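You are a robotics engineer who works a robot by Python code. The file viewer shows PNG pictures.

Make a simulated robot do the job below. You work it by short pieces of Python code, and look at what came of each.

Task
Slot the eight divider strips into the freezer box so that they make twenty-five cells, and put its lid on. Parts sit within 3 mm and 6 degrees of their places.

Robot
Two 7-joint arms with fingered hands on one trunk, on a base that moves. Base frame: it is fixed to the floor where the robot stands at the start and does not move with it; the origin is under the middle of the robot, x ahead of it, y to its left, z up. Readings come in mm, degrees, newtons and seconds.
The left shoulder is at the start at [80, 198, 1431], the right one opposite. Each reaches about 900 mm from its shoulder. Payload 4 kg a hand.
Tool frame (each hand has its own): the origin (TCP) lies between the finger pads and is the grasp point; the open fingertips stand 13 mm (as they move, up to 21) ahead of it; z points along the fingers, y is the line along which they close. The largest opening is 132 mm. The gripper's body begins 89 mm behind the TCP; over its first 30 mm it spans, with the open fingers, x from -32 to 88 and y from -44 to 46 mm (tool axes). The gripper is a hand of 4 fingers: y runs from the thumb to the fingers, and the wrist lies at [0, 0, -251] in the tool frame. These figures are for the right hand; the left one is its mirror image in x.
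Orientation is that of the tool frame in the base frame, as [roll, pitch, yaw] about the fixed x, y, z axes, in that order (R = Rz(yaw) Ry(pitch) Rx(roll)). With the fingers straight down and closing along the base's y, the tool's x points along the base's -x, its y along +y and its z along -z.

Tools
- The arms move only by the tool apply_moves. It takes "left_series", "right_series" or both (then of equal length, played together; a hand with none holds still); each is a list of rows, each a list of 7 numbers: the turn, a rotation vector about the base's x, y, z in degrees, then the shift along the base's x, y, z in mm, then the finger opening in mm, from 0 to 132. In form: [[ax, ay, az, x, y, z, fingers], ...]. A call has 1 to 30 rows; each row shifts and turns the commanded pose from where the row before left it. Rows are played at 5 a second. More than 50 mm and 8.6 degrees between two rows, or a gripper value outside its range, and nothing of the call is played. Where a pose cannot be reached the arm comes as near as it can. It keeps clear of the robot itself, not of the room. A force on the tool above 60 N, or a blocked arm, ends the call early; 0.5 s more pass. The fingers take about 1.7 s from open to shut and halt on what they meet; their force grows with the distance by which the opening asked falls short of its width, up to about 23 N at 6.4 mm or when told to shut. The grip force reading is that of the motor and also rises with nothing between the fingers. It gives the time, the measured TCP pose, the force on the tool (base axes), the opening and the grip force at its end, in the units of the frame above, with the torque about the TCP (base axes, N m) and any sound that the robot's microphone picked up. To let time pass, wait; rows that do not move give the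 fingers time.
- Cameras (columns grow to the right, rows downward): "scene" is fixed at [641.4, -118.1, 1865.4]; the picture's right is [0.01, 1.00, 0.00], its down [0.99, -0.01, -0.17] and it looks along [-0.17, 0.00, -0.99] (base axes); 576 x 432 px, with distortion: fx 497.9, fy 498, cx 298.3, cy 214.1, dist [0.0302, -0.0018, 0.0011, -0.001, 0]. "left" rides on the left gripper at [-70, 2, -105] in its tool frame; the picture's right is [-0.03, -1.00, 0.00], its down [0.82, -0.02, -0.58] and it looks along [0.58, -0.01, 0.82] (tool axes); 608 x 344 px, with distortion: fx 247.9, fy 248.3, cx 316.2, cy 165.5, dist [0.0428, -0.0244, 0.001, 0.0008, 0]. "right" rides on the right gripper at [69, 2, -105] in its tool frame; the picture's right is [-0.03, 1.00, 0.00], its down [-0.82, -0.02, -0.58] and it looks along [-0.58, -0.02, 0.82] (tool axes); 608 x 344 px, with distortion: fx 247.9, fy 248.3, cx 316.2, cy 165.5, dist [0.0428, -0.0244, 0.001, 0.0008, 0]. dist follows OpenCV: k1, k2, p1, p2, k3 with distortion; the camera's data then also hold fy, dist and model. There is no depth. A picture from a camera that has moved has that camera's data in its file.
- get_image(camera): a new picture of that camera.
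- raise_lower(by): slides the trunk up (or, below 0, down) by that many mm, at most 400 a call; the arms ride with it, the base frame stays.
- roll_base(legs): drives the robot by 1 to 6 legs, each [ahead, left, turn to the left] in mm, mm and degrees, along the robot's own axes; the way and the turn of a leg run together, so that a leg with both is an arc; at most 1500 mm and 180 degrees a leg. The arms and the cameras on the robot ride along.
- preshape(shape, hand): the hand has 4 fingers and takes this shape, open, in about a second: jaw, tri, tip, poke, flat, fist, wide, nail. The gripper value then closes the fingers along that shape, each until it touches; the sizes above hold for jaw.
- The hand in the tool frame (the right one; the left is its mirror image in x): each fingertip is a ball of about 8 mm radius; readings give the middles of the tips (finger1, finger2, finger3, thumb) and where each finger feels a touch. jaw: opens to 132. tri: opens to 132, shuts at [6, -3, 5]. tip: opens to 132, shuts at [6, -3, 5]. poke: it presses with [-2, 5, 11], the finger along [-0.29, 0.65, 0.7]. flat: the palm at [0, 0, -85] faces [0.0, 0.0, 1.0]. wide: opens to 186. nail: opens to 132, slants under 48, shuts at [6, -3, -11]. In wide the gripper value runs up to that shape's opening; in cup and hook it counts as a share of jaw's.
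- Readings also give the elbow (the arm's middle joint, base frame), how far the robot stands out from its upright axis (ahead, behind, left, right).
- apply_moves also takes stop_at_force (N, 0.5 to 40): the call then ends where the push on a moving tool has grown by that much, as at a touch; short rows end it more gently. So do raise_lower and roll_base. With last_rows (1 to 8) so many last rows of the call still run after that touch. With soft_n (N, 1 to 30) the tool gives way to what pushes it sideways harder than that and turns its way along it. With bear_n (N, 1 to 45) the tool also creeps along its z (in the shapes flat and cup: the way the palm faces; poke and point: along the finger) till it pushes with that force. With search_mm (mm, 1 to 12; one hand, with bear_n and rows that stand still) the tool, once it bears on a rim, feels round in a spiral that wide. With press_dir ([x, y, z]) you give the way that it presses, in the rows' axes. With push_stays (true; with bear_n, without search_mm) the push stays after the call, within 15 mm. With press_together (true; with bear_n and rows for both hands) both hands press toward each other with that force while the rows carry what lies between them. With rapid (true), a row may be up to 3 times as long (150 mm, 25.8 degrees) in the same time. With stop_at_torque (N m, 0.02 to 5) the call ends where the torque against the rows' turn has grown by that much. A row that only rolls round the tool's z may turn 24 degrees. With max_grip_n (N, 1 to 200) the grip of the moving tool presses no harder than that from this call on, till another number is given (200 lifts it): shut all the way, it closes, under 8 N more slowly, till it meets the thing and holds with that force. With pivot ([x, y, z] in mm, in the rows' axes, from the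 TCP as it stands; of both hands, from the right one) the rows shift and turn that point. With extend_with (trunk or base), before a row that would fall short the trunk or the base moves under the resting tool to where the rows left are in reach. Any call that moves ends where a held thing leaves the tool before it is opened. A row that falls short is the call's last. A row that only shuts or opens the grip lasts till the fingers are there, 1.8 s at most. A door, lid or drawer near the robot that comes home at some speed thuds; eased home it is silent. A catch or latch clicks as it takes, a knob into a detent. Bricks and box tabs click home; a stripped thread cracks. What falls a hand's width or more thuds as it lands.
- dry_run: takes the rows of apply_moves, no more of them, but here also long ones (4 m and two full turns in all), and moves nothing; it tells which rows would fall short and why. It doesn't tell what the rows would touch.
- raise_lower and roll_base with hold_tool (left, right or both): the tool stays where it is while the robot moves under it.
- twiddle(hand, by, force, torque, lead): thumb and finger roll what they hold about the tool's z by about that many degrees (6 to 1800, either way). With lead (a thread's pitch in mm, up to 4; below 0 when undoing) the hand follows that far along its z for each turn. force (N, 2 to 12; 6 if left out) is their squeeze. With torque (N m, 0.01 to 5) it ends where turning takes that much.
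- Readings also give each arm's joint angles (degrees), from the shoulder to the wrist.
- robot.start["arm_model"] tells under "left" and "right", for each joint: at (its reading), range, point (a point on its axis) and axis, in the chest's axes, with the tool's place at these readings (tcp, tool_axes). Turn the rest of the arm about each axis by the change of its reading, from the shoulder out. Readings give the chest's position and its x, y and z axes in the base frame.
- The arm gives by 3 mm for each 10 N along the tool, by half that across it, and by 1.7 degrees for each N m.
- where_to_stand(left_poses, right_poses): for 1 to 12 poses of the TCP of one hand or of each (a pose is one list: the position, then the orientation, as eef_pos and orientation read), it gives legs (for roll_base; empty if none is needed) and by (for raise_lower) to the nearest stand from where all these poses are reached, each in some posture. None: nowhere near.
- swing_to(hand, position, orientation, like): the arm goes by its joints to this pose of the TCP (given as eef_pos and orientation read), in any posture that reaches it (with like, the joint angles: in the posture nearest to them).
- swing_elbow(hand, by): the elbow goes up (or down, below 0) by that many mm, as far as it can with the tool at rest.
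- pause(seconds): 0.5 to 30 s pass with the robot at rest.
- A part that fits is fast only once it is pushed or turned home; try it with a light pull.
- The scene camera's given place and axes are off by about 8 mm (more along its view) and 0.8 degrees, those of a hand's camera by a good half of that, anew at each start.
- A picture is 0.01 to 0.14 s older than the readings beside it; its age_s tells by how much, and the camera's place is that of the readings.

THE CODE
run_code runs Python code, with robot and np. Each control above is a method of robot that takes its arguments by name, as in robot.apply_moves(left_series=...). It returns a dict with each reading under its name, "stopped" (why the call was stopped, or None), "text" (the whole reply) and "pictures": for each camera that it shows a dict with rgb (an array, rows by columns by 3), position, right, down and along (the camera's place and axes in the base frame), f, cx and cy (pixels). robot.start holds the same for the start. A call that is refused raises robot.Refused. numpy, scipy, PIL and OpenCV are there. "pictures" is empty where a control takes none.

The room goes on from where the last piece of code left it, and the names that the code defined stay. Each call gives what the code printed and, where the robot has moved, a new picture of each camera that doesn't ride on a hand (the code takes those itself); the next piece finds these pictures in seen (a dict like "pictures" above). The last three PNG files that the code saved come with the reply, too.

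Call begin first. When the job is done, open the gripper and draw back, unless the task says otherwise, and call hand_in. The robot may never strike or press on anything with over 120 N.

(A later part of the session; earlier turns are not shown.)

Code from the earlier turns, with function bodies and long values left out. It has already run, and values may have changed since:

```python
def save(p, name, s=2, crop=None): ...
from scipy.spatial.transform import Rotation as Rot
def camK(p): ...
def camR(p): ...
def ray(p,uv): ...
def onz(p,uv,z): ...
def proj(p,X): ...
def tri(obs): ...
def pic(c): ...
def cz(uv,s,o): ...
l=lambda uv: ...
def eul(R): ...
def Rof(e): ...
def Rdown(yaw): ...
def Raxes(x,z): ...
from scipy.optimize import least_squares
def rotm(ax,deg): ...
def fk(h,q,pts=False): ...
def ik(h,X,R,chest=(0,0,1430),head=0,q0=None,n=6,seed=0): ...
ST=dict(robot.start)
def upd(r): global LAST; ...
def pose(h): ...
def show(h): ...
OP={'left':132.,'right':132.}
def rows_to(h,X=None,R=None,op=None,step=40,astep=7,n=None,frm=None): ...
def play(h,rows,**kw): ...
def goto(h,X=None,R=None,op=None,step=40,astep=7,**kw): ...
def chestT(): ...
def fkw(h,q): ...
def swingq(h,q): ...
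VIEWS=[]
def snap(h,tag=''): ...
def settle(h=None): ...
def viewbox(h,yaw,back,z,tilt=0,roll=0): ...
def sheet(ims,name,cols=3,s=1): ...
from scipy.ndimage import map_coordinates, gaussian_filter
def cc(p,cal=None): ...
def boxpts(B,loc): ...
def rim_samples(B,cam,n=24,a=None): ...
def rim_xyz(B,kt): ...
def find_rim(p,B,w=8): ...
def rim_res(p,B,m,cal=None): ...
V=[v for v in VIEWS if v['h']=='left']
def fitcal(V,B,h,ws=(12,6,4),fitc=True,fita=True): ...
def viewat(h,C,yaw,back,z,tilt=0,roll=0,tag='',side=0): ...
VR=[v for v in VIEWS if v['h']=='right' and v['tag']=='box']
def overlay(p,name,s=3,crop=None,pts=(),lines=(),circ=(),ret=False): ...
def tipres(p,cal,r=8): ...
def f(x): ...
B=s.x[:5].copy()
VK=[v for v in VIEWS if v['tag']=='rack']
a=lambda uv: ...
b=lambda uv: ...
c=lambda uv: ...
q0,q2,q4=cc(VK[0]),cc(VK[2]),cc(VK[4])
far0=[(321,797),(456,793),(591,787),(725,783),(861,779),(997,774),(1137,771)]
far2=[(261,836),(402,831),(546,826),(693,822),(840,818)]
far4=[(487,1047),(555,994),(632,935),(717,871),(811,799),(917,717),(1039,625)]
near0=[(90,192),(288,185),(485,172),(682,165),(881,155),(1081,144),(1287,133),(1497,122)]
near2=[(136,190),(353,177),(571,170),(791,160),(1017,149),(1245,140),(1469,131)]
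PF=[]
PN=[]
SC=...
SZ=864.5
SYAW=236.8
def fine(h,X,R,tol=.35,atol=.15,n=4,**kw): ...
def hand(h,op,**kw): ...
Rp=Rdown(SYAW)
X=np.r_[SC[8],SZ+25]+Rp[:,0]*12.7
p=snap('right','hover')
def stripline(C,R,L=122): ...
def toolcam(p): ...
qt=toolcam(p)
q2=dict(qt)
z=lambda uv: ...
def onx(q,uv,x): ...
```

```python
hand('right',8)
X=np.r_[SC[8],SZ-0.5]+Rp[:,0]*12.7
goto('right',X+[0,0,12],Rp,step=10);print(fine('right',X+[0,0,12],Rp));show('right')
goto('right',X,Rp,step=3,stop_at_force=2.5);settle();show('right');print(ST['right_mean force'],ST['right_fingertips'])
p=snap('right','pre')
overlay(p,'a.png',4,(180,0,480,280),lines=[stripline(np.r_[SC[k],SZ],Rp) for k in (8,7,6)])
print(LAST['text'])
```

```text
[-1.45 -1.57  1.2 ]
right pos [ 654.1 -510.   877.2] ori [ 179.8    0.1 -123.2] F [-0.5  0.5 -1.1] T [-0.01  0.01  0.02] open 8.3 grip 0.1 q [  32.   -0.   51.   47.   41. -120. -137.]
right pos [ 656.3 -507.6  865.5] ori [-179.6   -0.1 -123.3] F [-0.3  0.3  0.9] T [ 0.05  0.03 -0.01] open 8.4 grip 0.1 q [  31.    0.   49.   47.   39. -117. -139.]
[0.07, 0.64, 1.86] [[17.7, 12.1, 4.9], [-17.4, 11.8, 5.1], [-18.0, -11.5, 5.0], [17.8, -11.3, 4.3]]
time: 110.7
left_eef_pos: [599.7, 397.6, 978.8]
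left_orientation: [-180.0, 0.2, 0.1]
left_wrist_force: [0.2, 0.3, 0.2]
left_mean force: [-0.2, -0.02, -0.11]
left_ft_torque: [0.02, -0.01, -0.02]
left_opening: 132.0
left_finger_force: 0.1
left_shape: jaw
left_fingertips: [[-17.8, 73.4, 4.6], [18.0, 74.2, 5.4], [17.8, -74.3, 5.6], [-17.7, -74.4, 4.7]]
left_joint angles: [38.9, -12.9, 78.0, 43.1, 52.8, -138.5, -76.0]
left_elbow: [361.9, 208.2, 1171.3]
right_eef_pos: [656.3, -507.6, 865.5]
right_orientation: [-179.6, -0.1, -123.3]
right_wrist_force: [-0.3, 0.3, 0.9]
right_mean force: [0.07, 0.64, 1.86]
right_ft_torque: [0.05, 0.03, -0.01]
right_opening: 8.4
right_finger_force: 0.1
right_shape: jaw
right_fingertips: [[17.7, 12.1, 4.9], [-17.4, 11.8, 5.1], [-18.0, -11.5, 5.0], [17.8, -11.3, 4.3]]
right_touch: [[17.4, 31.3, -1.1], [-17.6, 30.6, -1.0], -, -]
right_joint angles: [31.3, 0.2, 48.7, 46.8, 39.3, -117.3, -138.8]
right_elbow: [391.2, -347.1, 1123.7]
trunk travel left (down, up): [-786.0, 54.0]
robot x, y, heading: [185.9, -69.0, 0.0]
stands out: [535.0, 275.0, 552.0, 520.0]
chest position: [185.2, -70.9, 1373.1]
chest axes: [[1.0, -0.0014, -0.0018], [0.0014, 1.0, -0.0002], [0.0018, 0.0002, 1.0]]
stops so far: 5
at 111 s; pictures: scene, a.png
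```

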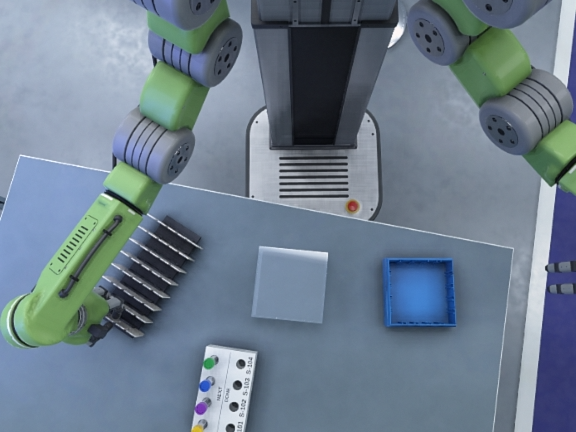

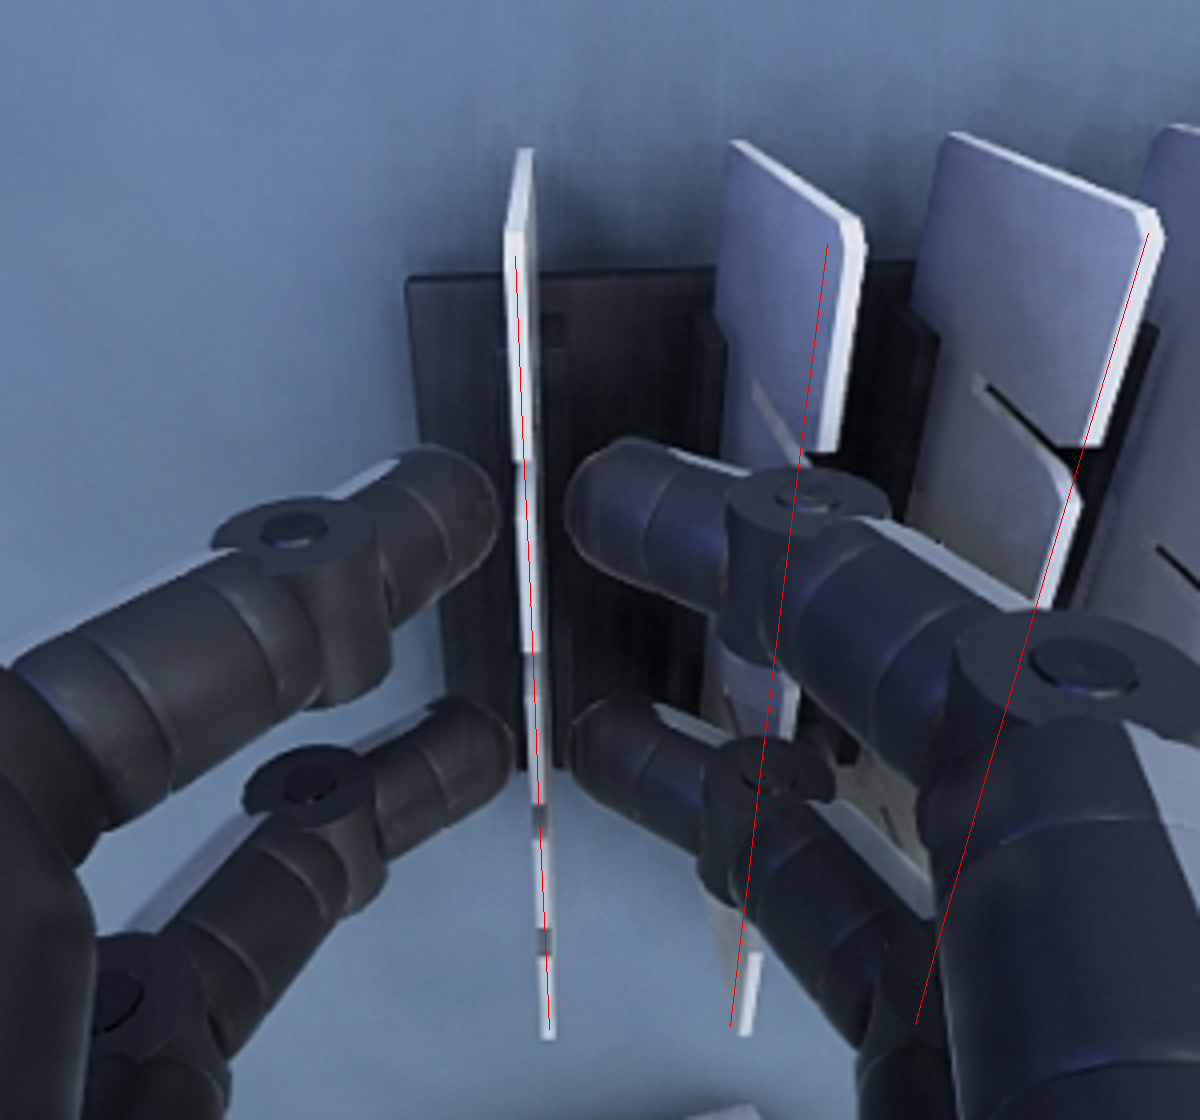

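```python
def touch(h): return ST.get(h+'_touch') if (h+'_touch') in LAST else None
play('right',[[0]*6+[0]]*3);show('right');print(ST['right_fingertips'],touch('right'))
p=snap('right','grip');save(p,'a.png',4,(180,0,480,280))
play('right',[[0,0,0,0,0,3,0]]*4,stop_at_force=6);show('right')
play('right',[[0,0,0,0,0,6,0]]*3,stop_at_force=6);settle();show('right');print(ST['right_mean force'],ST['right_fingertips'],touch('right'))
p=snap('right','lift');save(p,'b.png',4,(180,0,480,280))
```

```text
right pos [ 656.1 -507.3  864.6] ori [-179.6   -0.1 -123.2] F [-0.6 -0.1 -0.4] T [-0.02  0.01  0.01] open 0.1 grip 23.3 q [  31.    0.   49.   47.   39. -117. -139.]
[[17.0, 5.1, 4.3], [-17.9, 4.7, 4.6], [-17.7, -6.5, 4.1], [18.1, -6.6, 3.7]] [[18.0, 0.8, 3.6], [-17.8, 1.0, 4.6], [-18.6, -0.8, 3.7], [17.6, 0.1, 4.3]]
right pos [ 655.  -507.6  876.8] ori [-179.6   -0.1 -123.2] F [-0.3 -0.6 -0.9] T [0.   0.01 0.04] open 0.1 grip 23.4 q [  31.   -1.   51.   47.   41. -120. -138.]
right pos [ 655.4 -507.7  894.6] ori [-179.6   -0.1 -123.3] F [ 0.2  0.  -0.9] T [-0.03  0.01  0.  ] open 0.1 grip 22.7 q [  31.   -2.   54.   47.   43. -123. -135.]
[-0.47, 0.24, -0.28] [[17.0, 5.1, 4.3], [-17.9, 4.7, 4.6], [-17.7, -6.5, 4.1], [18.1, -6.6, 3.7]] [[17.9, 0.6, 4.2], [-18.0, 0.7, 4.3], [-18.2, -0.3, 3.9], [17.6, -1.4, 3.2]]
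at 115 s; pictures: scene, a.png, b.png
```

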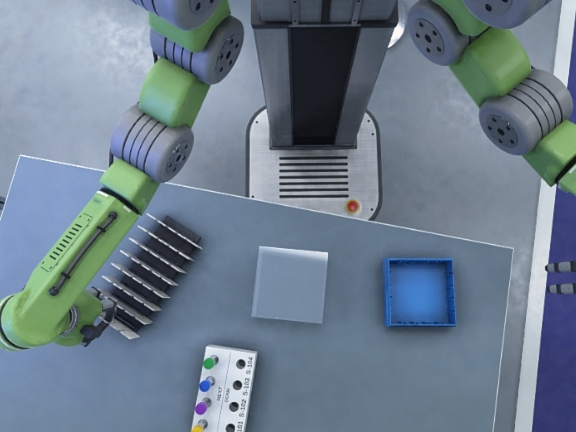

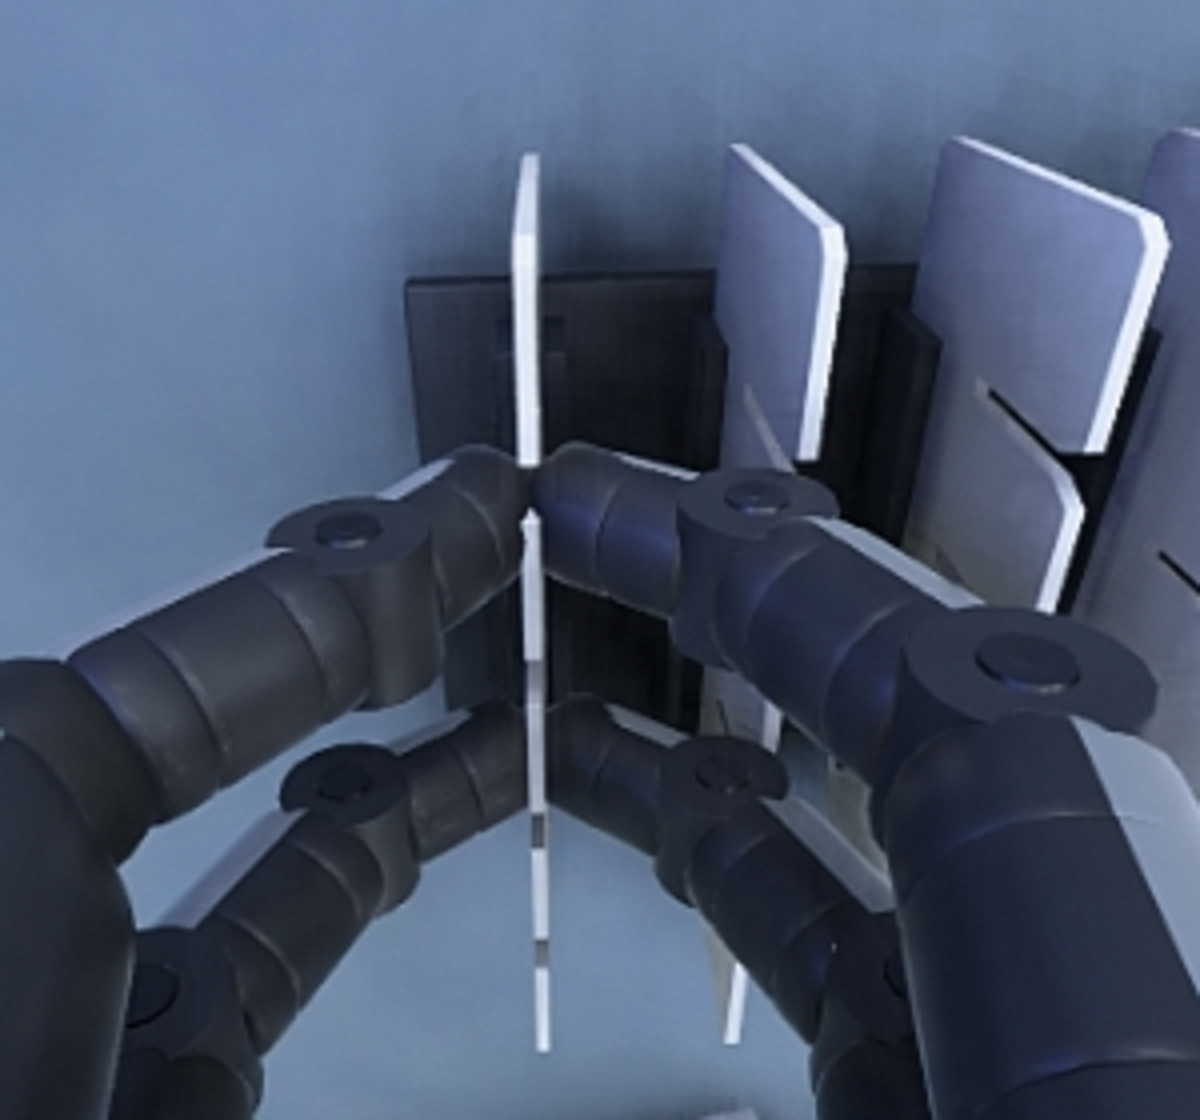

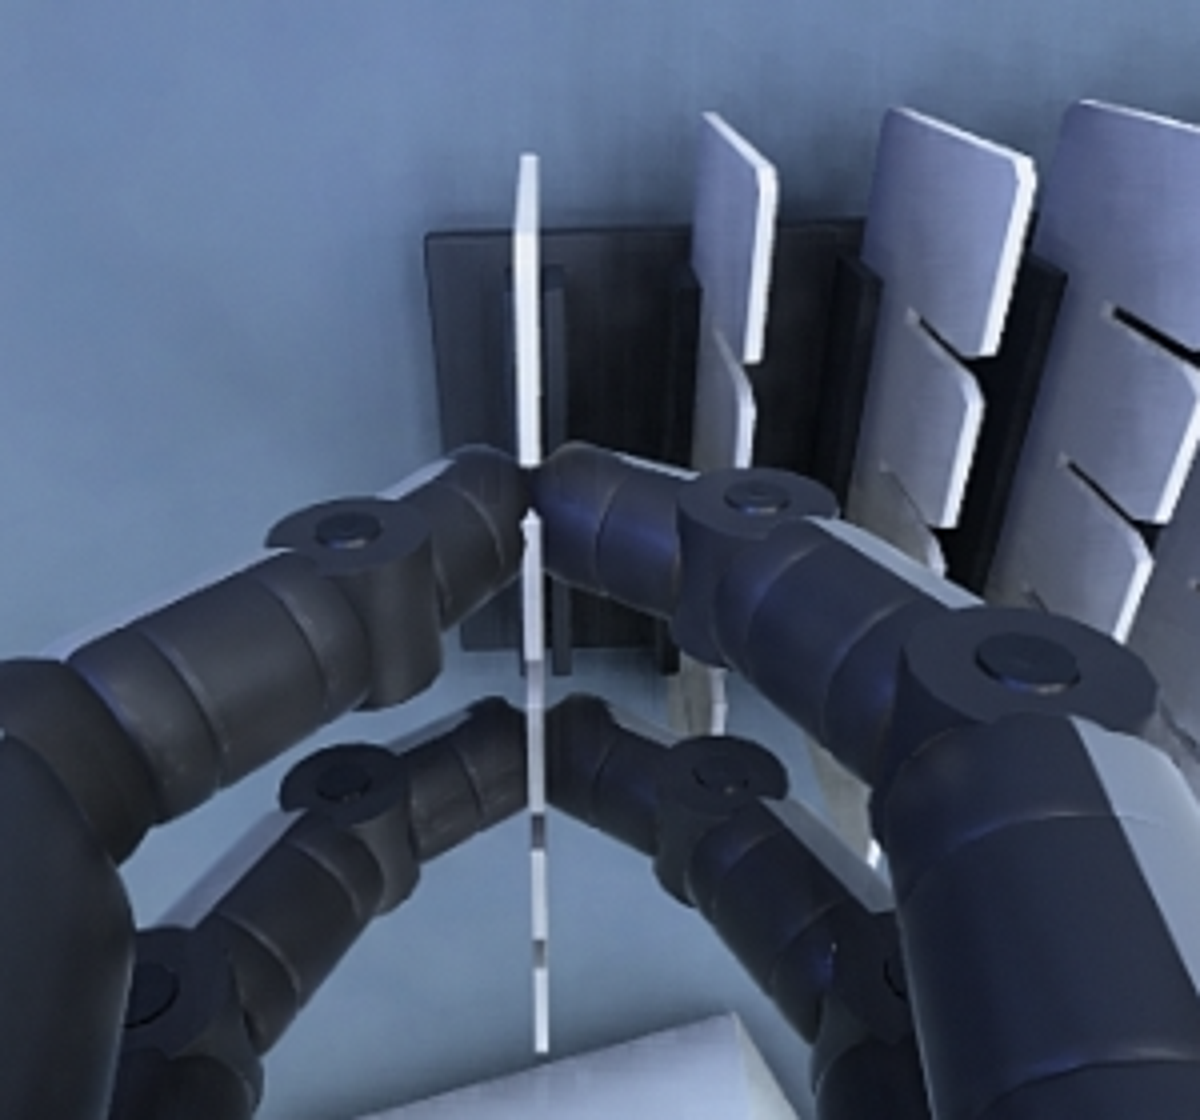

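```python
x,_=pose('right')
goto('right',[x[0],x[1],985],step=20)
goto('right',(640,-250,990),Rdown(215))
goto('right',(617,40,970),Rdown(180));show('right')
Rl=Rdown(270)@rotm([0,1,0],35)
print(Rl[:,2])
rows=rows_to('left',(617,190,930),Rl);print(robot.dry_run(left_series=rows)['text'])
```

```text
right pos [615.1  39.4 972.5] ori [-179.8   -0.3  179.6] F [ 0.5 -0.1 -0.1] T [0.   0.03 0.01] open 0.1 grip 22.3 q [ -41.   -4.   81.   25.   46. -128.   -3.]
[-0.   -0.57 -0.82]
every row is in reach
left fingertips at the last pose, as now bent (base frame): [[542.0, 201.0, 915.0], [542.0, 172.0, 936.0], [690.0, 172.0, 936.0], [690.0, 201.0, 915.0]]
at 121 s; pictures: scene
```

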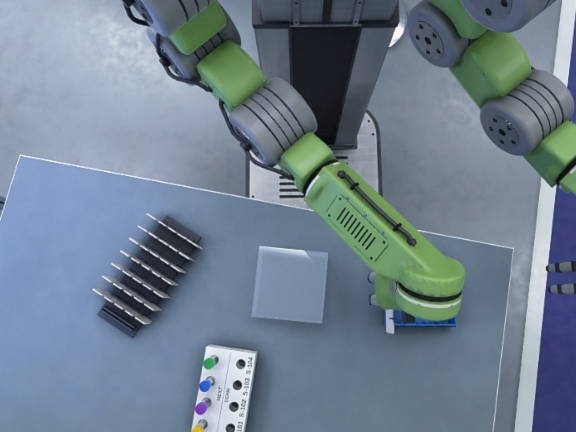

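```python
goto('left',(628,300,960),Rdown(300))
goto('left',(628,130,935),Rl);settle();show('left');show('right')
pl=snap('left','face');pr=snap('right','held');save(pl,'a.png',5,(180,60,460,260));save(pr,'b.png',2.5)
```

```text
left pos [627.8 132.1 932.8] ori [179.6 -35.1 -89.8] F [-0.2  0.4  0.5] T [-0.01 -0.03 -0.03] open 132.0 grip 0.0 q [  22.  -23.   72.   49.   88. -140. -140.]
right pos [615.6  39.8 973.7] ori [179.9  -0.3 179.9] F [0.4 0.1 0.2] T [-0.02  0.01 -0.02] open 0.1 grip 23.4 q [ -41.   -4.   81.   24.   45. -126.   -4.]
at 125 s; pictures: scene, a.png, b.png
```

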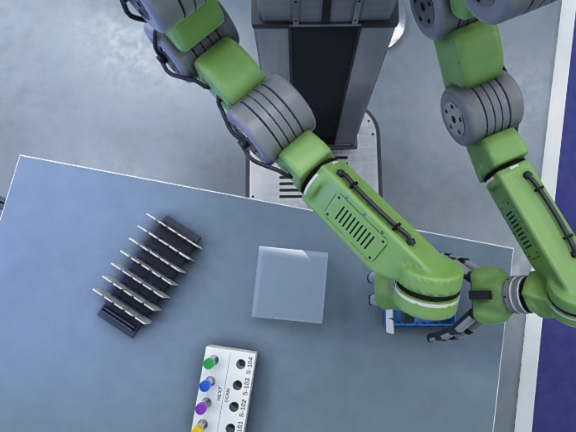

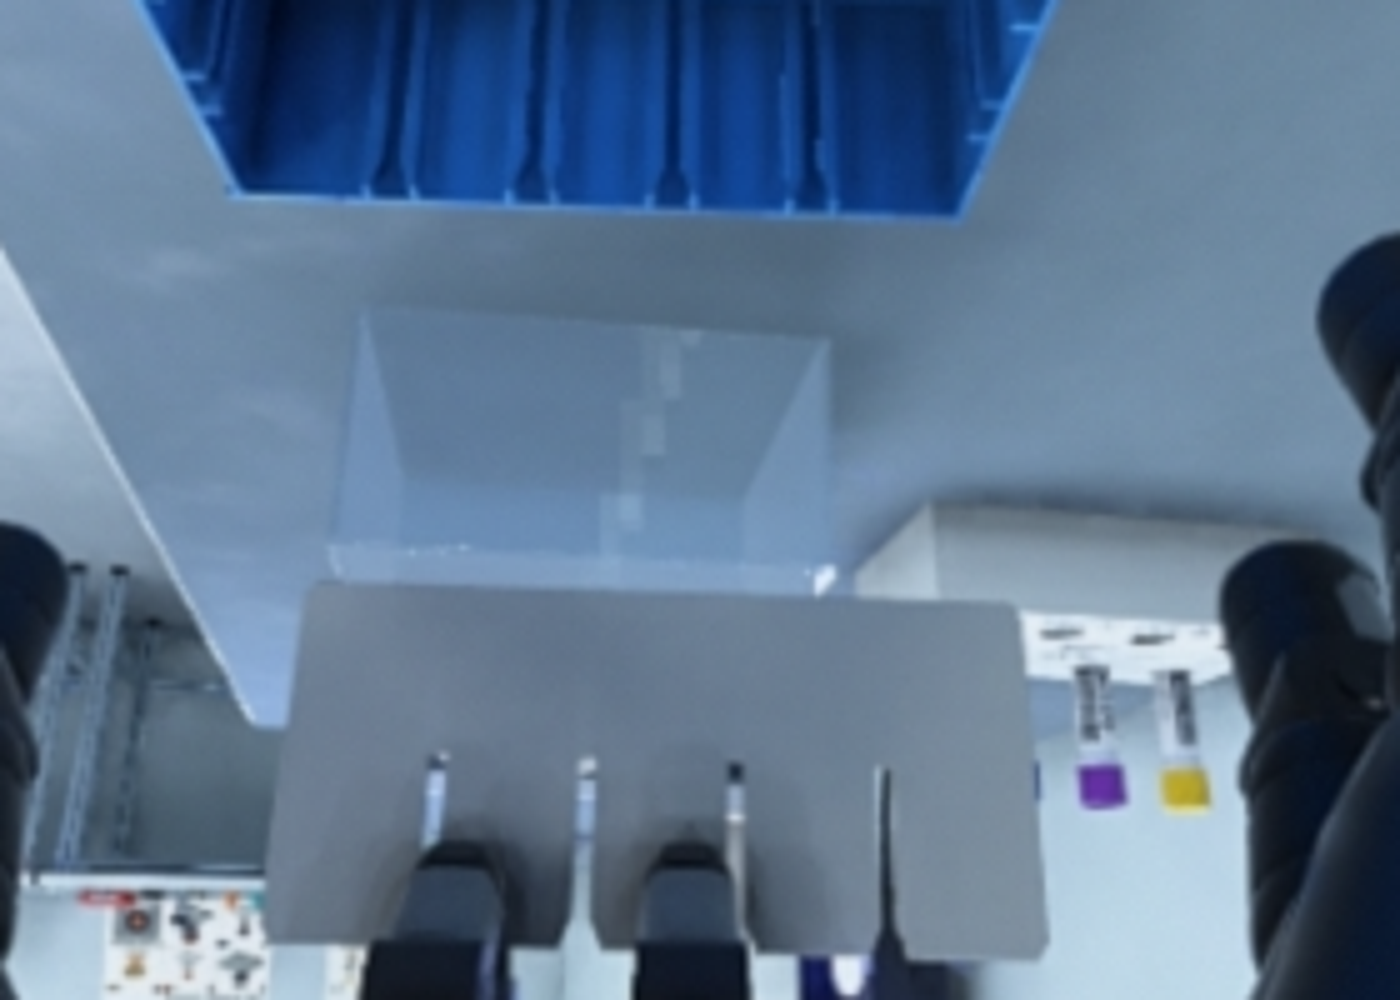

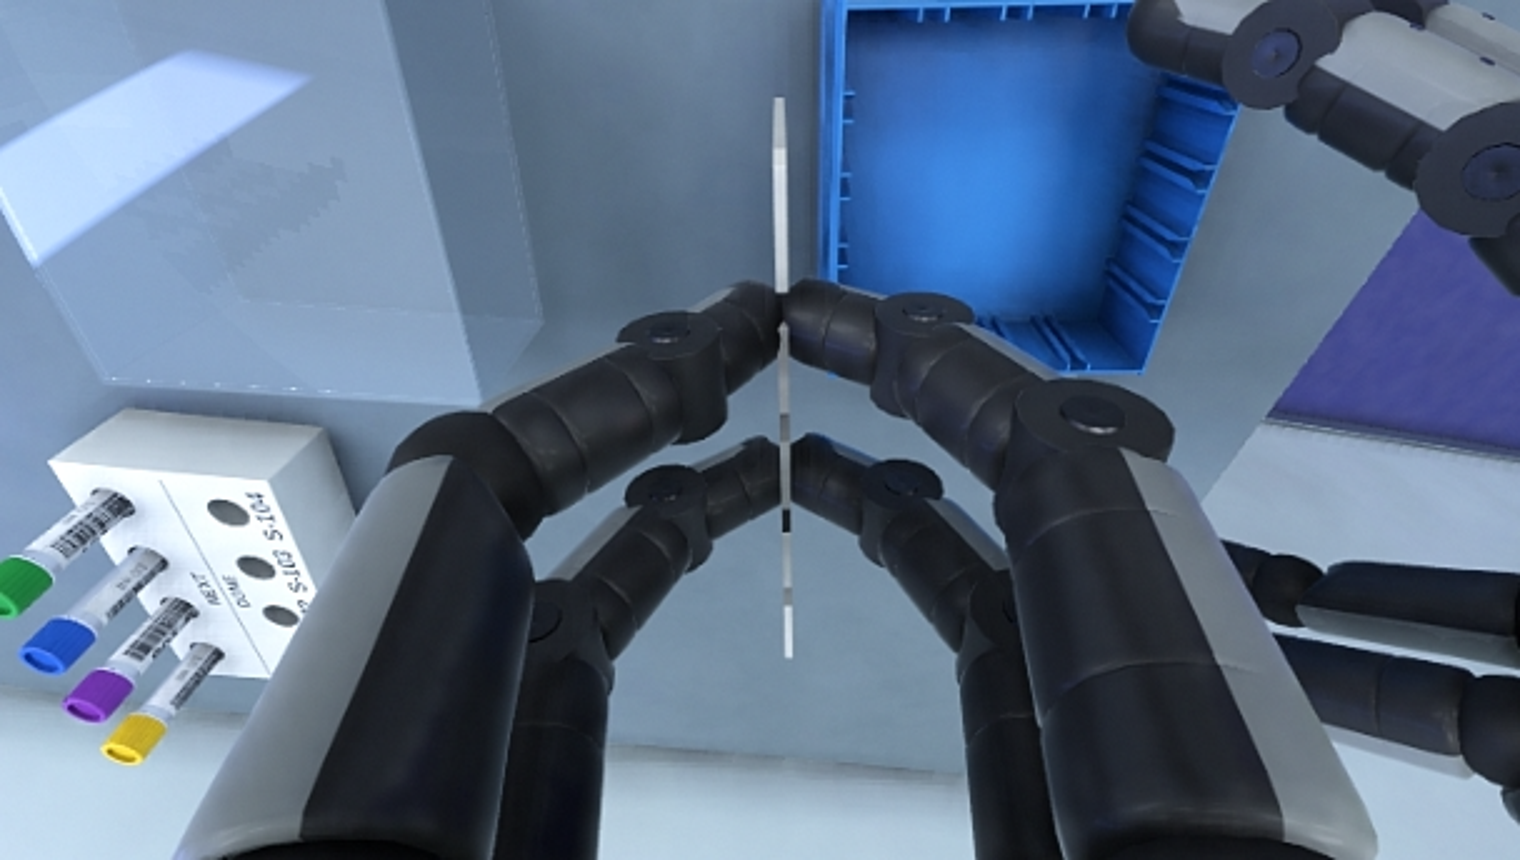

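```python
def onplane(q,uv,P0,n):
    d=ray(q,uv);o=np.array(q['position']);return o+d*(((np.array(P0)-o)@n)/(d@n))[:,None]
a=lambda uv:cz(uv,5,(180,60))
xr,Rr=pose('right');ql=cc(pl)
pts=dict(botL=(320,581),sideBL=(305,603),botR=(1007,604),sideBR=(1021,622),sideTL=(262,925),topL=(278,944),sideTR=(1048,944),topR=(1032,961),s1=(437,752),s2=(588,757),s3=(736,762),s4=(884,766),f2a=(558,947),f2b=(600,948),f4a=(872,957),f4b=(910,958))
for k,u in pts.items():
    X=onplane(ql,a(u),xr+Rr[:,1]*1,Rr[:,1])[0];print(k,Rr.T@(X-xr))
# box far wall ribs
for u in [(229,195),(368,199),(412,201),(508,203),(553,205),(647,208),(692,209),(787,212),(832,213),(962,219)]:
    X=onz(ql,a(u),B[2])[0];print(rotm([0,0,1],-B[3])@(X-B[:3]))
qt=toolcam(pr)
for u in [(779,97),(780,150),(780,162),(782,292),(784,412),(786,510),(787,533),(788,606),(789,657)]:
    print(u,onz(qt,z(u),-2)[0],onx(qt,z(u),51.5))
```

```text
botL [46.34  1.   60.14]
sideBL [48.5   1.   56.13]
botR [-74.15   1.    57.54]
sideBR [-76.34   1.    54.31]
sideTL [49.36  1.    3.17]
topL [46.51  1.    0.33]
sideTR [-75.98   1.     1.25]
topR [-73.18   1.    -1.33]
s1 [23.81  1.   30.59]
s2 [-1.44  1.   29.97]
s3 [-26.28   1.    29.39]
s4 [-51.14   1.    29.03]
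f2a [2.33 1.   0.01]
f2b [-4.35  1.   -0.1 ]
f4a [-47.7    1.    -1.06]
f4b [-53.76   1.    -1.14]
[-65.9  -66.83   0.  ]
[-41.24 -66.51   0.  ]
[-33.43 -66.64   0.  ]
[-16.18 -66.24   0.  ]
[ -8.09 -66.39   0.  ]
[  8.9  -66.37   0.  ]
[ 17.06 -66.24   0.  ]
[ 34.35 -66.27   0.  ]
[ 42.54 -66.16   0.  ]
[ 66.46 -66.89   0.  ]
(779, 97) [58.2   0.82 -2.  ] [51.5   0.04 46.36]
(780, 150) [51.22  0.7  -2.  ] [51.5   0.73 -3.34]
(780, 162) [49.54  0.64 -2.  ] [ 51.5    0.8  -10.63]
(782, 292) [28.74  0.21 -2.  ] [ 51.5    1.37 -53.97]
(784, 412) [ 4.01 -0.27 -2.  ] [ 51.5    1.6  -70.92]
(786, 510) [-21.7  -0.7  -2. ] [ 51.5    1.73 -79.03]
(787, 533) [-28.66  -0.7   -2.  ] [ 51.5    1.77 -80.52]
(788, 606) [-53.61  -1.22  -2.  ] [ 51.5    1.81 -84.48]
(789, 657) [-74.18  -1.57  -2.  ] [ 51.5    1.85 -86.73]
at 125 s; pictures: none, as the robot has not moved
```

```python
goto('left',(620,330,960),Rdown(300))
goto('left',(600,420,960),Rdown(330))
GR=[37.9,12.6,-12.6,-37.9]
def ridge(p,v,u0,w=7):
    im=p['rgb'].astype(float)[...,0]
    pr_=im[v-1:v+2,int(u0)-w:int(u0)+w+1].mean(0);uu=np.arange(int(u0)-w,int(u0)+w+1)
    f=np.interp(np.arange(uu[0],uu[-1],.1),uu,pr_);us=np.arange(uu[0],uu[-1],.1)
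    g=np.gradient(gaussian_filter(f,5));i=np.argmax(g[:-10]);j=i+5+np.argmin(g[i+5:])
    return (us[i]+us[j])/2,us[j]-us[i],min(g[i],-g[j])*10
def strip_in_hand(p,ztop=-2,xnear=51.5,verbose=False):
    # returns y0,yaw(deg) of top edge and y of the near bottom corner, tool frame
    qt=toolcam(p);sg=1 if p['h']=='right' else -1
    P=[]
    for xx in np.arange(-70,48,2.):
        u=proj(qt,[sg*xx,0,ztop])[0];v=int(round(u[1]))
        uc,wd,st=ridge(p,v,u[0])
        X=onz(qt,[uc,v],ztop)[0];wmm=wd*np.linalg.norm(X-qt['position'])/248
        if st>10 and 1.2<wmm<3.2:P.append(X[:2])
    P=np.array(P);s=least_squares(lambda c:c[0]+c[1]*P[:,0]-P[:,1],[0,0],loss='soft_l1',f_scale=.1)
    Q=[]
    for zz in np.arange(20,52,2.):
        u=proj(qt,[sg*xnear,0,zz])[0];v=int(round(u[1]))
        if v<2:continue
        uc,wd,st=ridge(p,v,u[0]);X=onx(qt,[uc,v],sg*xnear)
        if st>6:Q.append((X[2],X[1]))
    ytn=s.x[0]+s.x[1]*sg*xnear
    Q=np.array(Q).reshape(-1,2)
    sl=np.median((Q[:,1]-ytn)/(Q[:,0]-ztop)) if len(Q) else 0.
    if verbose:print('strip y0 %.2f yaw %.2f roll %.2f n %d %d'%(s.x[0],np.degrees(s.x[1]),np.degrees(sl),len(P),len(Q)))
    return s.x[0],s.x[1],sl
def box_in_view(p,B0,ws=(8,4)):
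    Bx=B0.copy()
    for w in ws:
        m=find_rim(p,Bx,w)
        s=least_squares(lambda x:np.r_[rim_res(p,np.r_[x,B0[4]],m),(x[2]-B0[2])*1.5,(x[:2]-B0[:2])*.05],Bx[:4],loss='soft_l1',f_scale=.3);Bx[:4]=s.x
    return Bx,np.bincount(m[:,0].astype(int),minlength=4),np.sqrt(np.mean(s.fun**2))
Ri=Rdown(270+B[3]-1.0)
def groove_target(Bx,g,along='y'):
    return boxpts(Bx,[g,0,0] if along=='y' else [0,g,0])[0]
X=groove_target(B,GR[0])+Ri[:,0]*12.7;X[2]=847+58+12
goto('right',X+[0,-30,40],Rdown(225));goto('right',X+[0,0,20],Ri);goto('right',X,Ri,step=10);settle();show('right')
p=snap('right','hov');print(strip_in_hand(p,verbose=True));Bx,n,e=box_in_view(p,B);print(Bx,n,e)
def boxlines(Bx):
    a_=Bx[4];L=[boxpts(Bx,[[a_,a_,0],[a_,-a_,0],[-a_,-a_,0],[-a_,a_,0],[a_,a_,0]])]
    return L
overlay(p,'a.png',4,(140,0,490,280),lines=boxlines(Bx)+[boxpts(Bx,[[GR[0],-64,0],[GR[0],64,0]])])
```

```text
right pos [656.6 110.3 916.5] ori [-179.7    0.   -92. ] F [ 0.5  0.3 -0.3] T [-0.01  0.   -0.01] open 0.1 grip 23.1 q [ -44.   23.   43.   27.   37. -114.  -96.]
strip y0 0.60 yaw 1.13 roll -0.62 n 52 16
(np.float64(0.6036146178223493), np.float64(0.019804053564482577), np.float64(-0.010787947692783583))
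[617.   123.47 847.32  -1.    66.04] [ 1  2 17  0] 0.20699694641761945
at 134 s; pictures: scene, a.png
```

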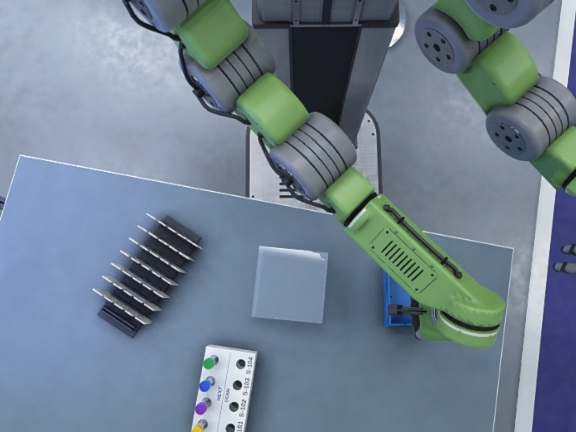

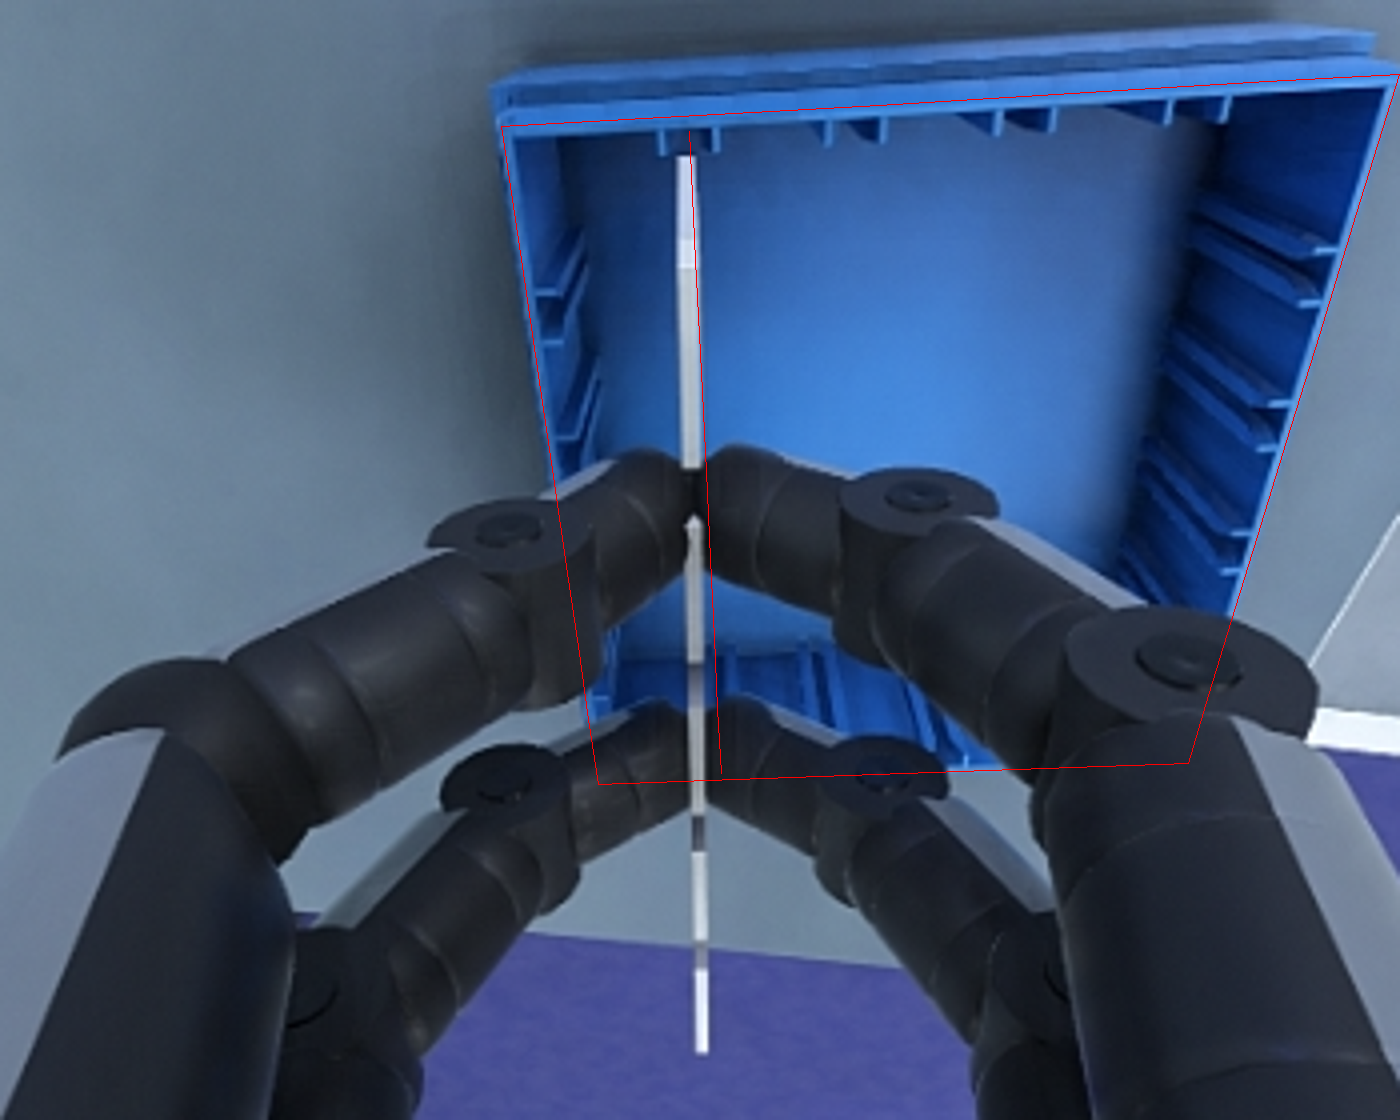

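```python
def strip_frame(sp,xc=-12.7,ztop=-2,H=60):
    # strip frame in tool: origin at middle of lower edge; axes like the tool's
    y0,ya,sl=sp
    Rs=Raxes([1,ya,0],[0,sl,1]);o=np.array([xc,y0+ya*xc,ztop])+Rs[:,2]*H
    return o,Rs
def tcp_for(sf,P,yaw):
    o,Rs=sf;R=Rdown(yaw)@Rs.T
    return np.array(P)-R@o,R
def strip_err(h,sf,Bx,L=63.3):
    x,R=pose(h);o,Rs=sf
    E=[rotm([0,0,1],-Bx[3])@(x+R@(o+s_*L*Rs[:,0])-Bx[:3]) for s_ in(1,-1)]
    return np.array(E)
sf=strip_frame(strip_in_hand(p))
P=groove_target(B,GR[0]);P[2]=B[2]+5
X,R=tcp_for(sf,P,270+B[3]);print(X,eul(R))
for i in range(4):
    print(fine('right',X,R,n=1),np.array(ST['right_orientation']),ST['chest position'])
print(strip_err('right',sf,B))
p=snap('right','hov');Bx,n,e=box_in_view(p,B);print(Bx,n,e)
overlay(p,'a.png',4,(140,0,490,280),lines=boxlines(B)+[boxpts(B,[[GR[0],-64,0],[GR[0],64,0]])])
```

```text
[655.3  110.26 910.18] [179.38   0.   -89.86]
[-2.3   0.34  0.42] [179.2   0.  -90.1] [185.4, -67.9, 1375.3]
[ 1.3  -0.26  1.82] [179.2  -0.1 -89.6] [185.2, -68.0, 1375.3]
[-0.9  -0.36 -1.68] [179.7  -0.2 -89.6] [185.0, -68.2, 1375.3]
[-0.2  -1.86  0.22] [179.6   0.3 -90.1] [185.2, -68.1, 1375.3]
[[ 37.74 -64.85   4.95]
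 [ 38.27  61.74   5.62]]
[615.93 123.93 847.19  -0.93  66.04] [ 0  2 16  0] 0.08832329103271365
at 137 s; pictures: scene, a.png
```

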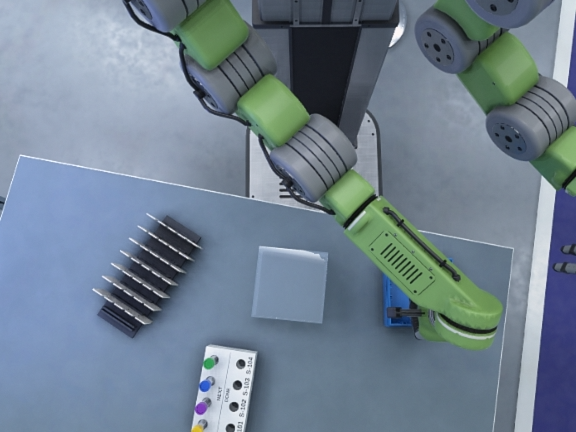

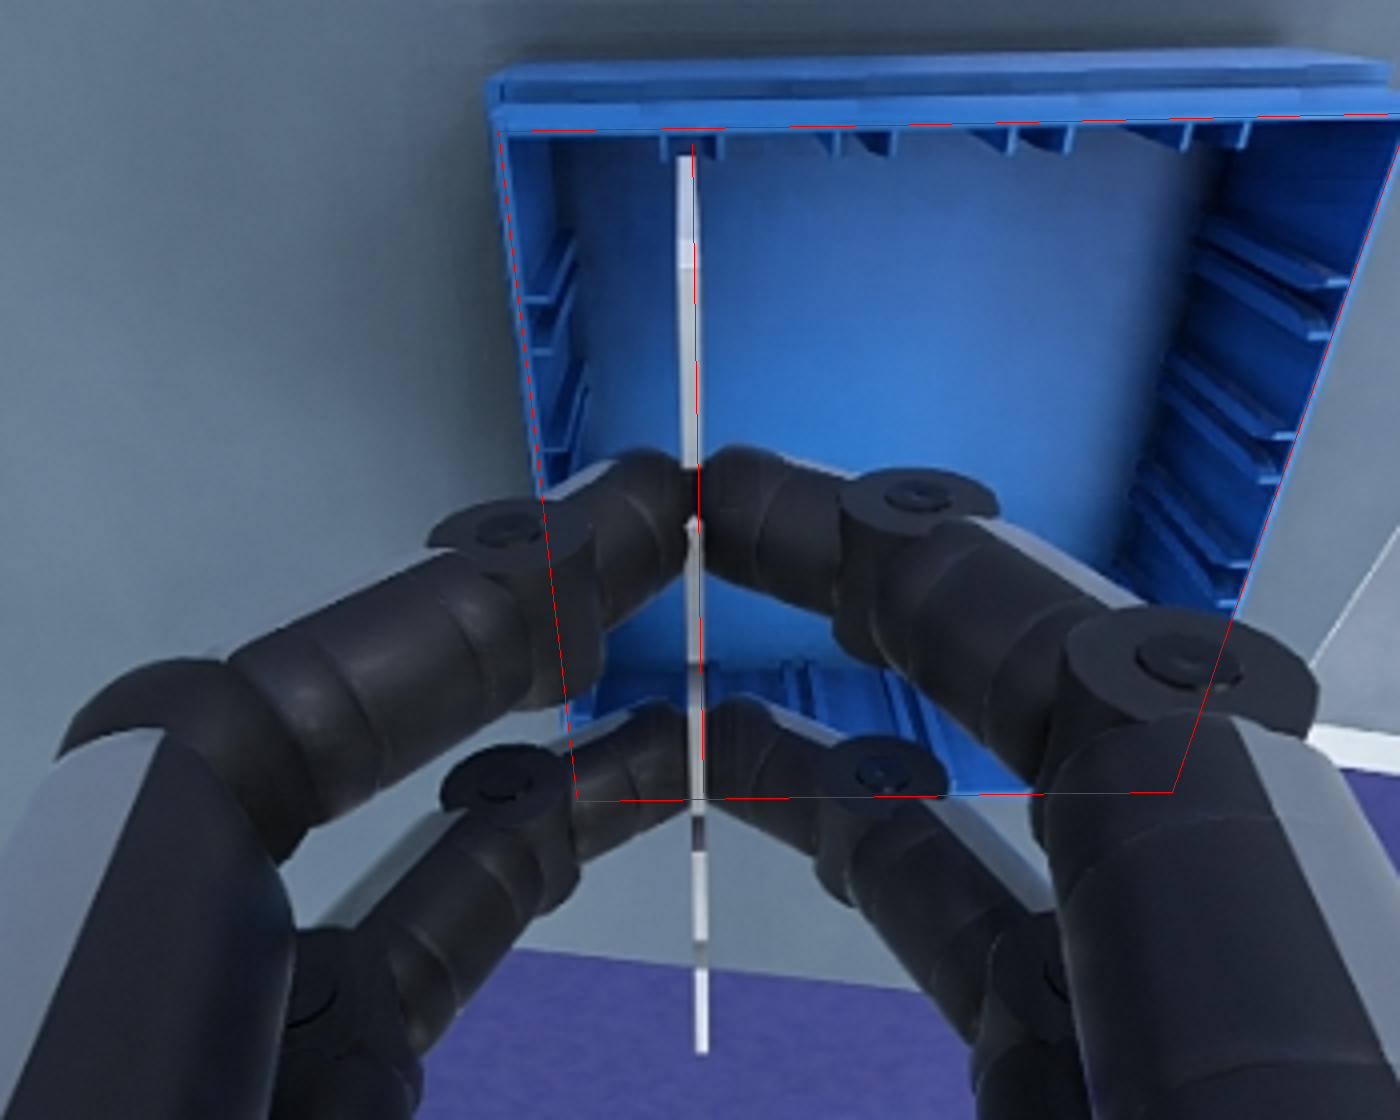

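```python
AIN=64.8;RIBH=4.05
def wall_axes(k):
    return rotm([0,0,1],90*k)@[1,0,0],rotm([0,0,1],90*k)@[0,1,0]
def find_feats(p,Bx,w=4,ribs=True):
    # rows: local xyz(3), measured uv(2), normal(2), type
    q=cc(p);im=p['rgb'].astype(float);G=im[...,1];H,W=G.shape;out=[]
    cl=rotm([0,0,1],-Bx[3])@(q['position']-Bx[:3])
    for m in find_rim(p,Bx,w):
        nr,ta=wall_axes(m[0]);out.append([*(Bx[4]*(nr+ta*m[1])),*m[2:6],0])
    def prof(loc,dirn,along,w):
        u,u2,u3=proj(q,boxpts(Bx,[loc,loc+along*.5,loc+dirn*.5]))
        if not(w+2<u[0]<W-w-2 and w+2<u[1]<H-w-2):return None
        t=u2-u;t/=np.linalg.norm(t);n=np.array([-t[1],t[0]]);n*=np.sign((u3-u)@n)
        s=np.arange(-w,w+.01,.25);C=[]
        for ch in range(3):
            C.append(np.mean([map_coordinates(im[...,ch],(u+s[:,None]*n+d*t).T[::-1],order=3,prefilter=False) for d in(-.7,0,.7)],0))
        C=np.array(C)
        if (C[2]-C[0]).min()<45 or C[0].max()>135:return None
        return u,n,s,C[1]
    for k in range(4):
        nr,ta=wall_axes(k)
        if cl@nr>Bx[4]+3:
            for t in(-58,-54,-50,-27,-24,-1.5,1.5,24,27,50,54,58):
                loc=nr*AIN+ta*t;r=prof(loc,nr,ta,w)
                if r is None:continue
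                u,n,s,g=r;d=np.gradient(g);j=np.argmax(d)
                if j<2 or j>len(s)-3 or d[j]<2:continue
                dj=.5*(d[j-1]-d[j+1])/(d[j-1]-2*d[j]+d[j+1]);out.append([*loc,*(u+(s[j]+dj*.25)*n),*n,1])
        if ribs:
            for g0 in GR:
                for sg in(-1,1):
                    loc=nr*(AIN-2.5)+ta*(g0+sg*RIBH)
                    if np.linalg.norm(loc-cl)>215:continue
                    r=prof(loc,ta,nr,3)
                    if r is None:continue
                    u,n,s,g=r;d=-np.gradient(np.gradient(gaussian_filter(g,1)));j=np.argmax(d[2:-2])+2
                    if j<3 or j>len(s)-4 or d[j]<.5:continue
                    dj=.5*(d[j-1]-d[j+1])/(d[j-1]-2*d[j]+d[j+1]);out.append([*loc,*(u+(s[j]+dj*.25)*n),*n,2])
    return np.array(out).reshape(-1,8)
def feat_res(p,Bx,m):
    return ((proj(cc(p),boxpts(Bx,m[:,:3]))-m[:,3:5])*m[:,5:7]).sum(1)
def box_in_view(p,B0,ws=(7,4,3)):
    Bx=B0.copy()
    for i,w in enumerate(ws):
        m=find_feats(p,Bx,w,ribs=i>0)
        s=least_squares(lambda x:np.r_[feat_res(p,np.r_[x,B0[4]],m),(x[2]-B0[2])*.7,(x[:2]-B0[:2])*.05,(x[3]-B0[3])*.2],Bx[:4],loss='soft_l1',f_scale=.3);Bx[:4]=s.x
    r=feat_res(p,Bx,m)
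    return Bx,[(int((m[:,7]==t).sum()),round(float(np.median(r[m[:,7]==t])),2),round(float(np.std(r[m[:,7]==t])),2)) for t in range(3) if (m[:,7]==t).any()]
for v in [VR[1],VR[4],VR[6],V[0],V[6],V[8],VIEWS[-2],VIEWS[-1]]:
    print(v['h'],box_in_view(v,B))
```

```text
right (array([617.5 , 124.11, 847.18,  -0.89,  66.04]), [(56, -0.03, 0.13), (11, 0.11, 0.08), (22, -0.01, 0.25)])
right (array([617.58, 122.86, 847.14,  -0.95,  66.04]), [(42, -0.05, 0.21), (12, 0.2, 0.17), (22, -0.08, 0.22)])
right (array([616.62, 123.49, 846.8 ,  -0.96,  66.04]), [(51, -0.01, 0.13), (11, 0.1, 0.12), (20, -0.07, 0.15)])
left (array([618.14, 124.08, 846.51,  -0.99,  66.04]), [(58, -0.03, 0.18), (12, 0.1, 0.06), (29, 0.01, 0.23)])
left (array([617.27, 122.61, 846.9 ,  -0.94,  66.04]), [(56, -0.03, 0.16), (12, 0.12, 0.09), (22, 0.01, 0.22)])
left (array([616.75, 123.51, 846.89,  -0.93,  66.04]), [(54, -0.01, 0.16), (12, 0.1, 0.07), (16, 0.02, 0.3)])
right (array([617.03, 123.6 , 847.36,  -0.95,  66.04]), [(19, -0.02, 0.12), (12, 0.07, 0.15), (16, -0.02, 0.26)])
right (array([616.94, 122.71, 848.73,  -0.92,  66.04]), [(18, -0.01, 0.13), (12, 0.07, 0.11), (17, -0.05, 0.2)])
at 137 s; pictures: none, as the robot has not moved
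```

```python
EST={h:pose(h) for h in('left','right')}
def blend(h,g=.3,reset=False):
    x,R=pose(h);xe,Re=EST[h];rv=Rot.from_matrix(R@Re.T).as_rotvec()
    if reset or np.linalg.norm(x-xe)>4.5 or np.degrees(np.linalg.norm(rv))>1.5: EST[h]=(x,R)
    else: EST[h]=(xe+g*(x-xe),Rot.from_rotvec(g*rv).as_matrix()@Re)
def play(h,rows,**kw):
    for i in range(0,len(rows),30):
        ch_=[[float(v) for v in w] for w in rows[i:i+30]]
        r=upd(robot.apply_moves(**{h+'_series':ch_},**kw))
        OP[h]=ch_[-1][6]
        xe,Re=EST[h]
        for w in ch_:
            xe=xe+np.array(w[3:6]);Re=Rot.from_rotvec(np.radians(w[:3])).as_matrix()@Re
        EST[h]=(xe,Re);blend(h,reset=bool(r.get('stopped')) or 'bear_n' in kw or 'soft_n' in kw or 'pivot' in kw)
        if r.get('stopped'): break
    return r
def goto(h,X=None,R=None,op=None,step=40,astep=7,**kw):
    return play(h,rows_to(h,X,R,op,step,astep,frm=EST[h]),**kw)
def rel(h,d=(0,0,0),rv=(0,0,0),step=20,still=1,op=None,**kw):
    n=max(1,int(np.ceil(max(np.linalg.norm(d)/step,np.linalg.norm(rv)/5))));o=OP[h] if op is None else op
    return play(h,[list(np.array(rv)/n)+list(np.array(d)/n)+[o]]*n+[[0]*6+[o]]*still,**kw)
def align(h,sf,g,along,hz,n=4,tol=.35):
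    # lower edge of the strip hz above the rim, over groove g
    for i in range(n):
        p=snap(h,'al');Bx,info=box_in_view(p,B);E=strip_err(h,sf,Bx);mid=E.mean(0);d=E[0]-E[1]
        tgt=np.array([g,0,hz]) if along=='y' else np.array([0,g,hz])
        ang=(np.degrees(np.arctan2(d[1],d[0]))+45)%90-45
        e=tgt-mid
        print(' err',-e,'yaw %.2f'%ang,'dz ends %.2f'%d[2],'box',Bx[:4],[i_[0] for i_ in info])
        if (np.abs(e[:2]).max()<tol and abs(ang)<.25 and abs(e[2])<2) or i==n-1:break
        x,R=pose(h);piv=R@sf[0];Rz=rotm([0,0,1],-ang)
        rel(h,rotm([0,0,1],Bx[3])@e+piv-Rz@piv,[0,0,-ang],still=2)
    return p,Bx
sf=strip_frame(strip_in_hand(p),xc=-13)
p,Bx=align('right',sf,GR[0],'y',4)
overlay(p,'a.png',4,(140,0,490,280),lines=boxlines(Bx)+[boxpts(Bx,[[GR[0],-64,0],[GR[0],64,0]])])
```

```text
err [ 1.19 -0.39 -0.27] yaw -0.24 dz ends -0.68 box [616.93 122.71 848.74  -0.91] [18, 12, 17]
 err [0.82 0.42 2.17] yaw -0.23 dz ends -0.68 box [617.19 124.   847.3   -0.92] [18, 12, 17]
 err [-0.25  0.92 -1.6 ] yaw 0.36 dz ends -0.46 box [617.74 124.15 847.74  -1.01] [18, 12, 17]
 err [-1.22 -0.27 -0.33] yaw -0.14 dz ends -0.23 box [617.14 123.42 848.54  -1.01] [19, 12, 17]
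at 139 s; pictures: scene, a.png
```

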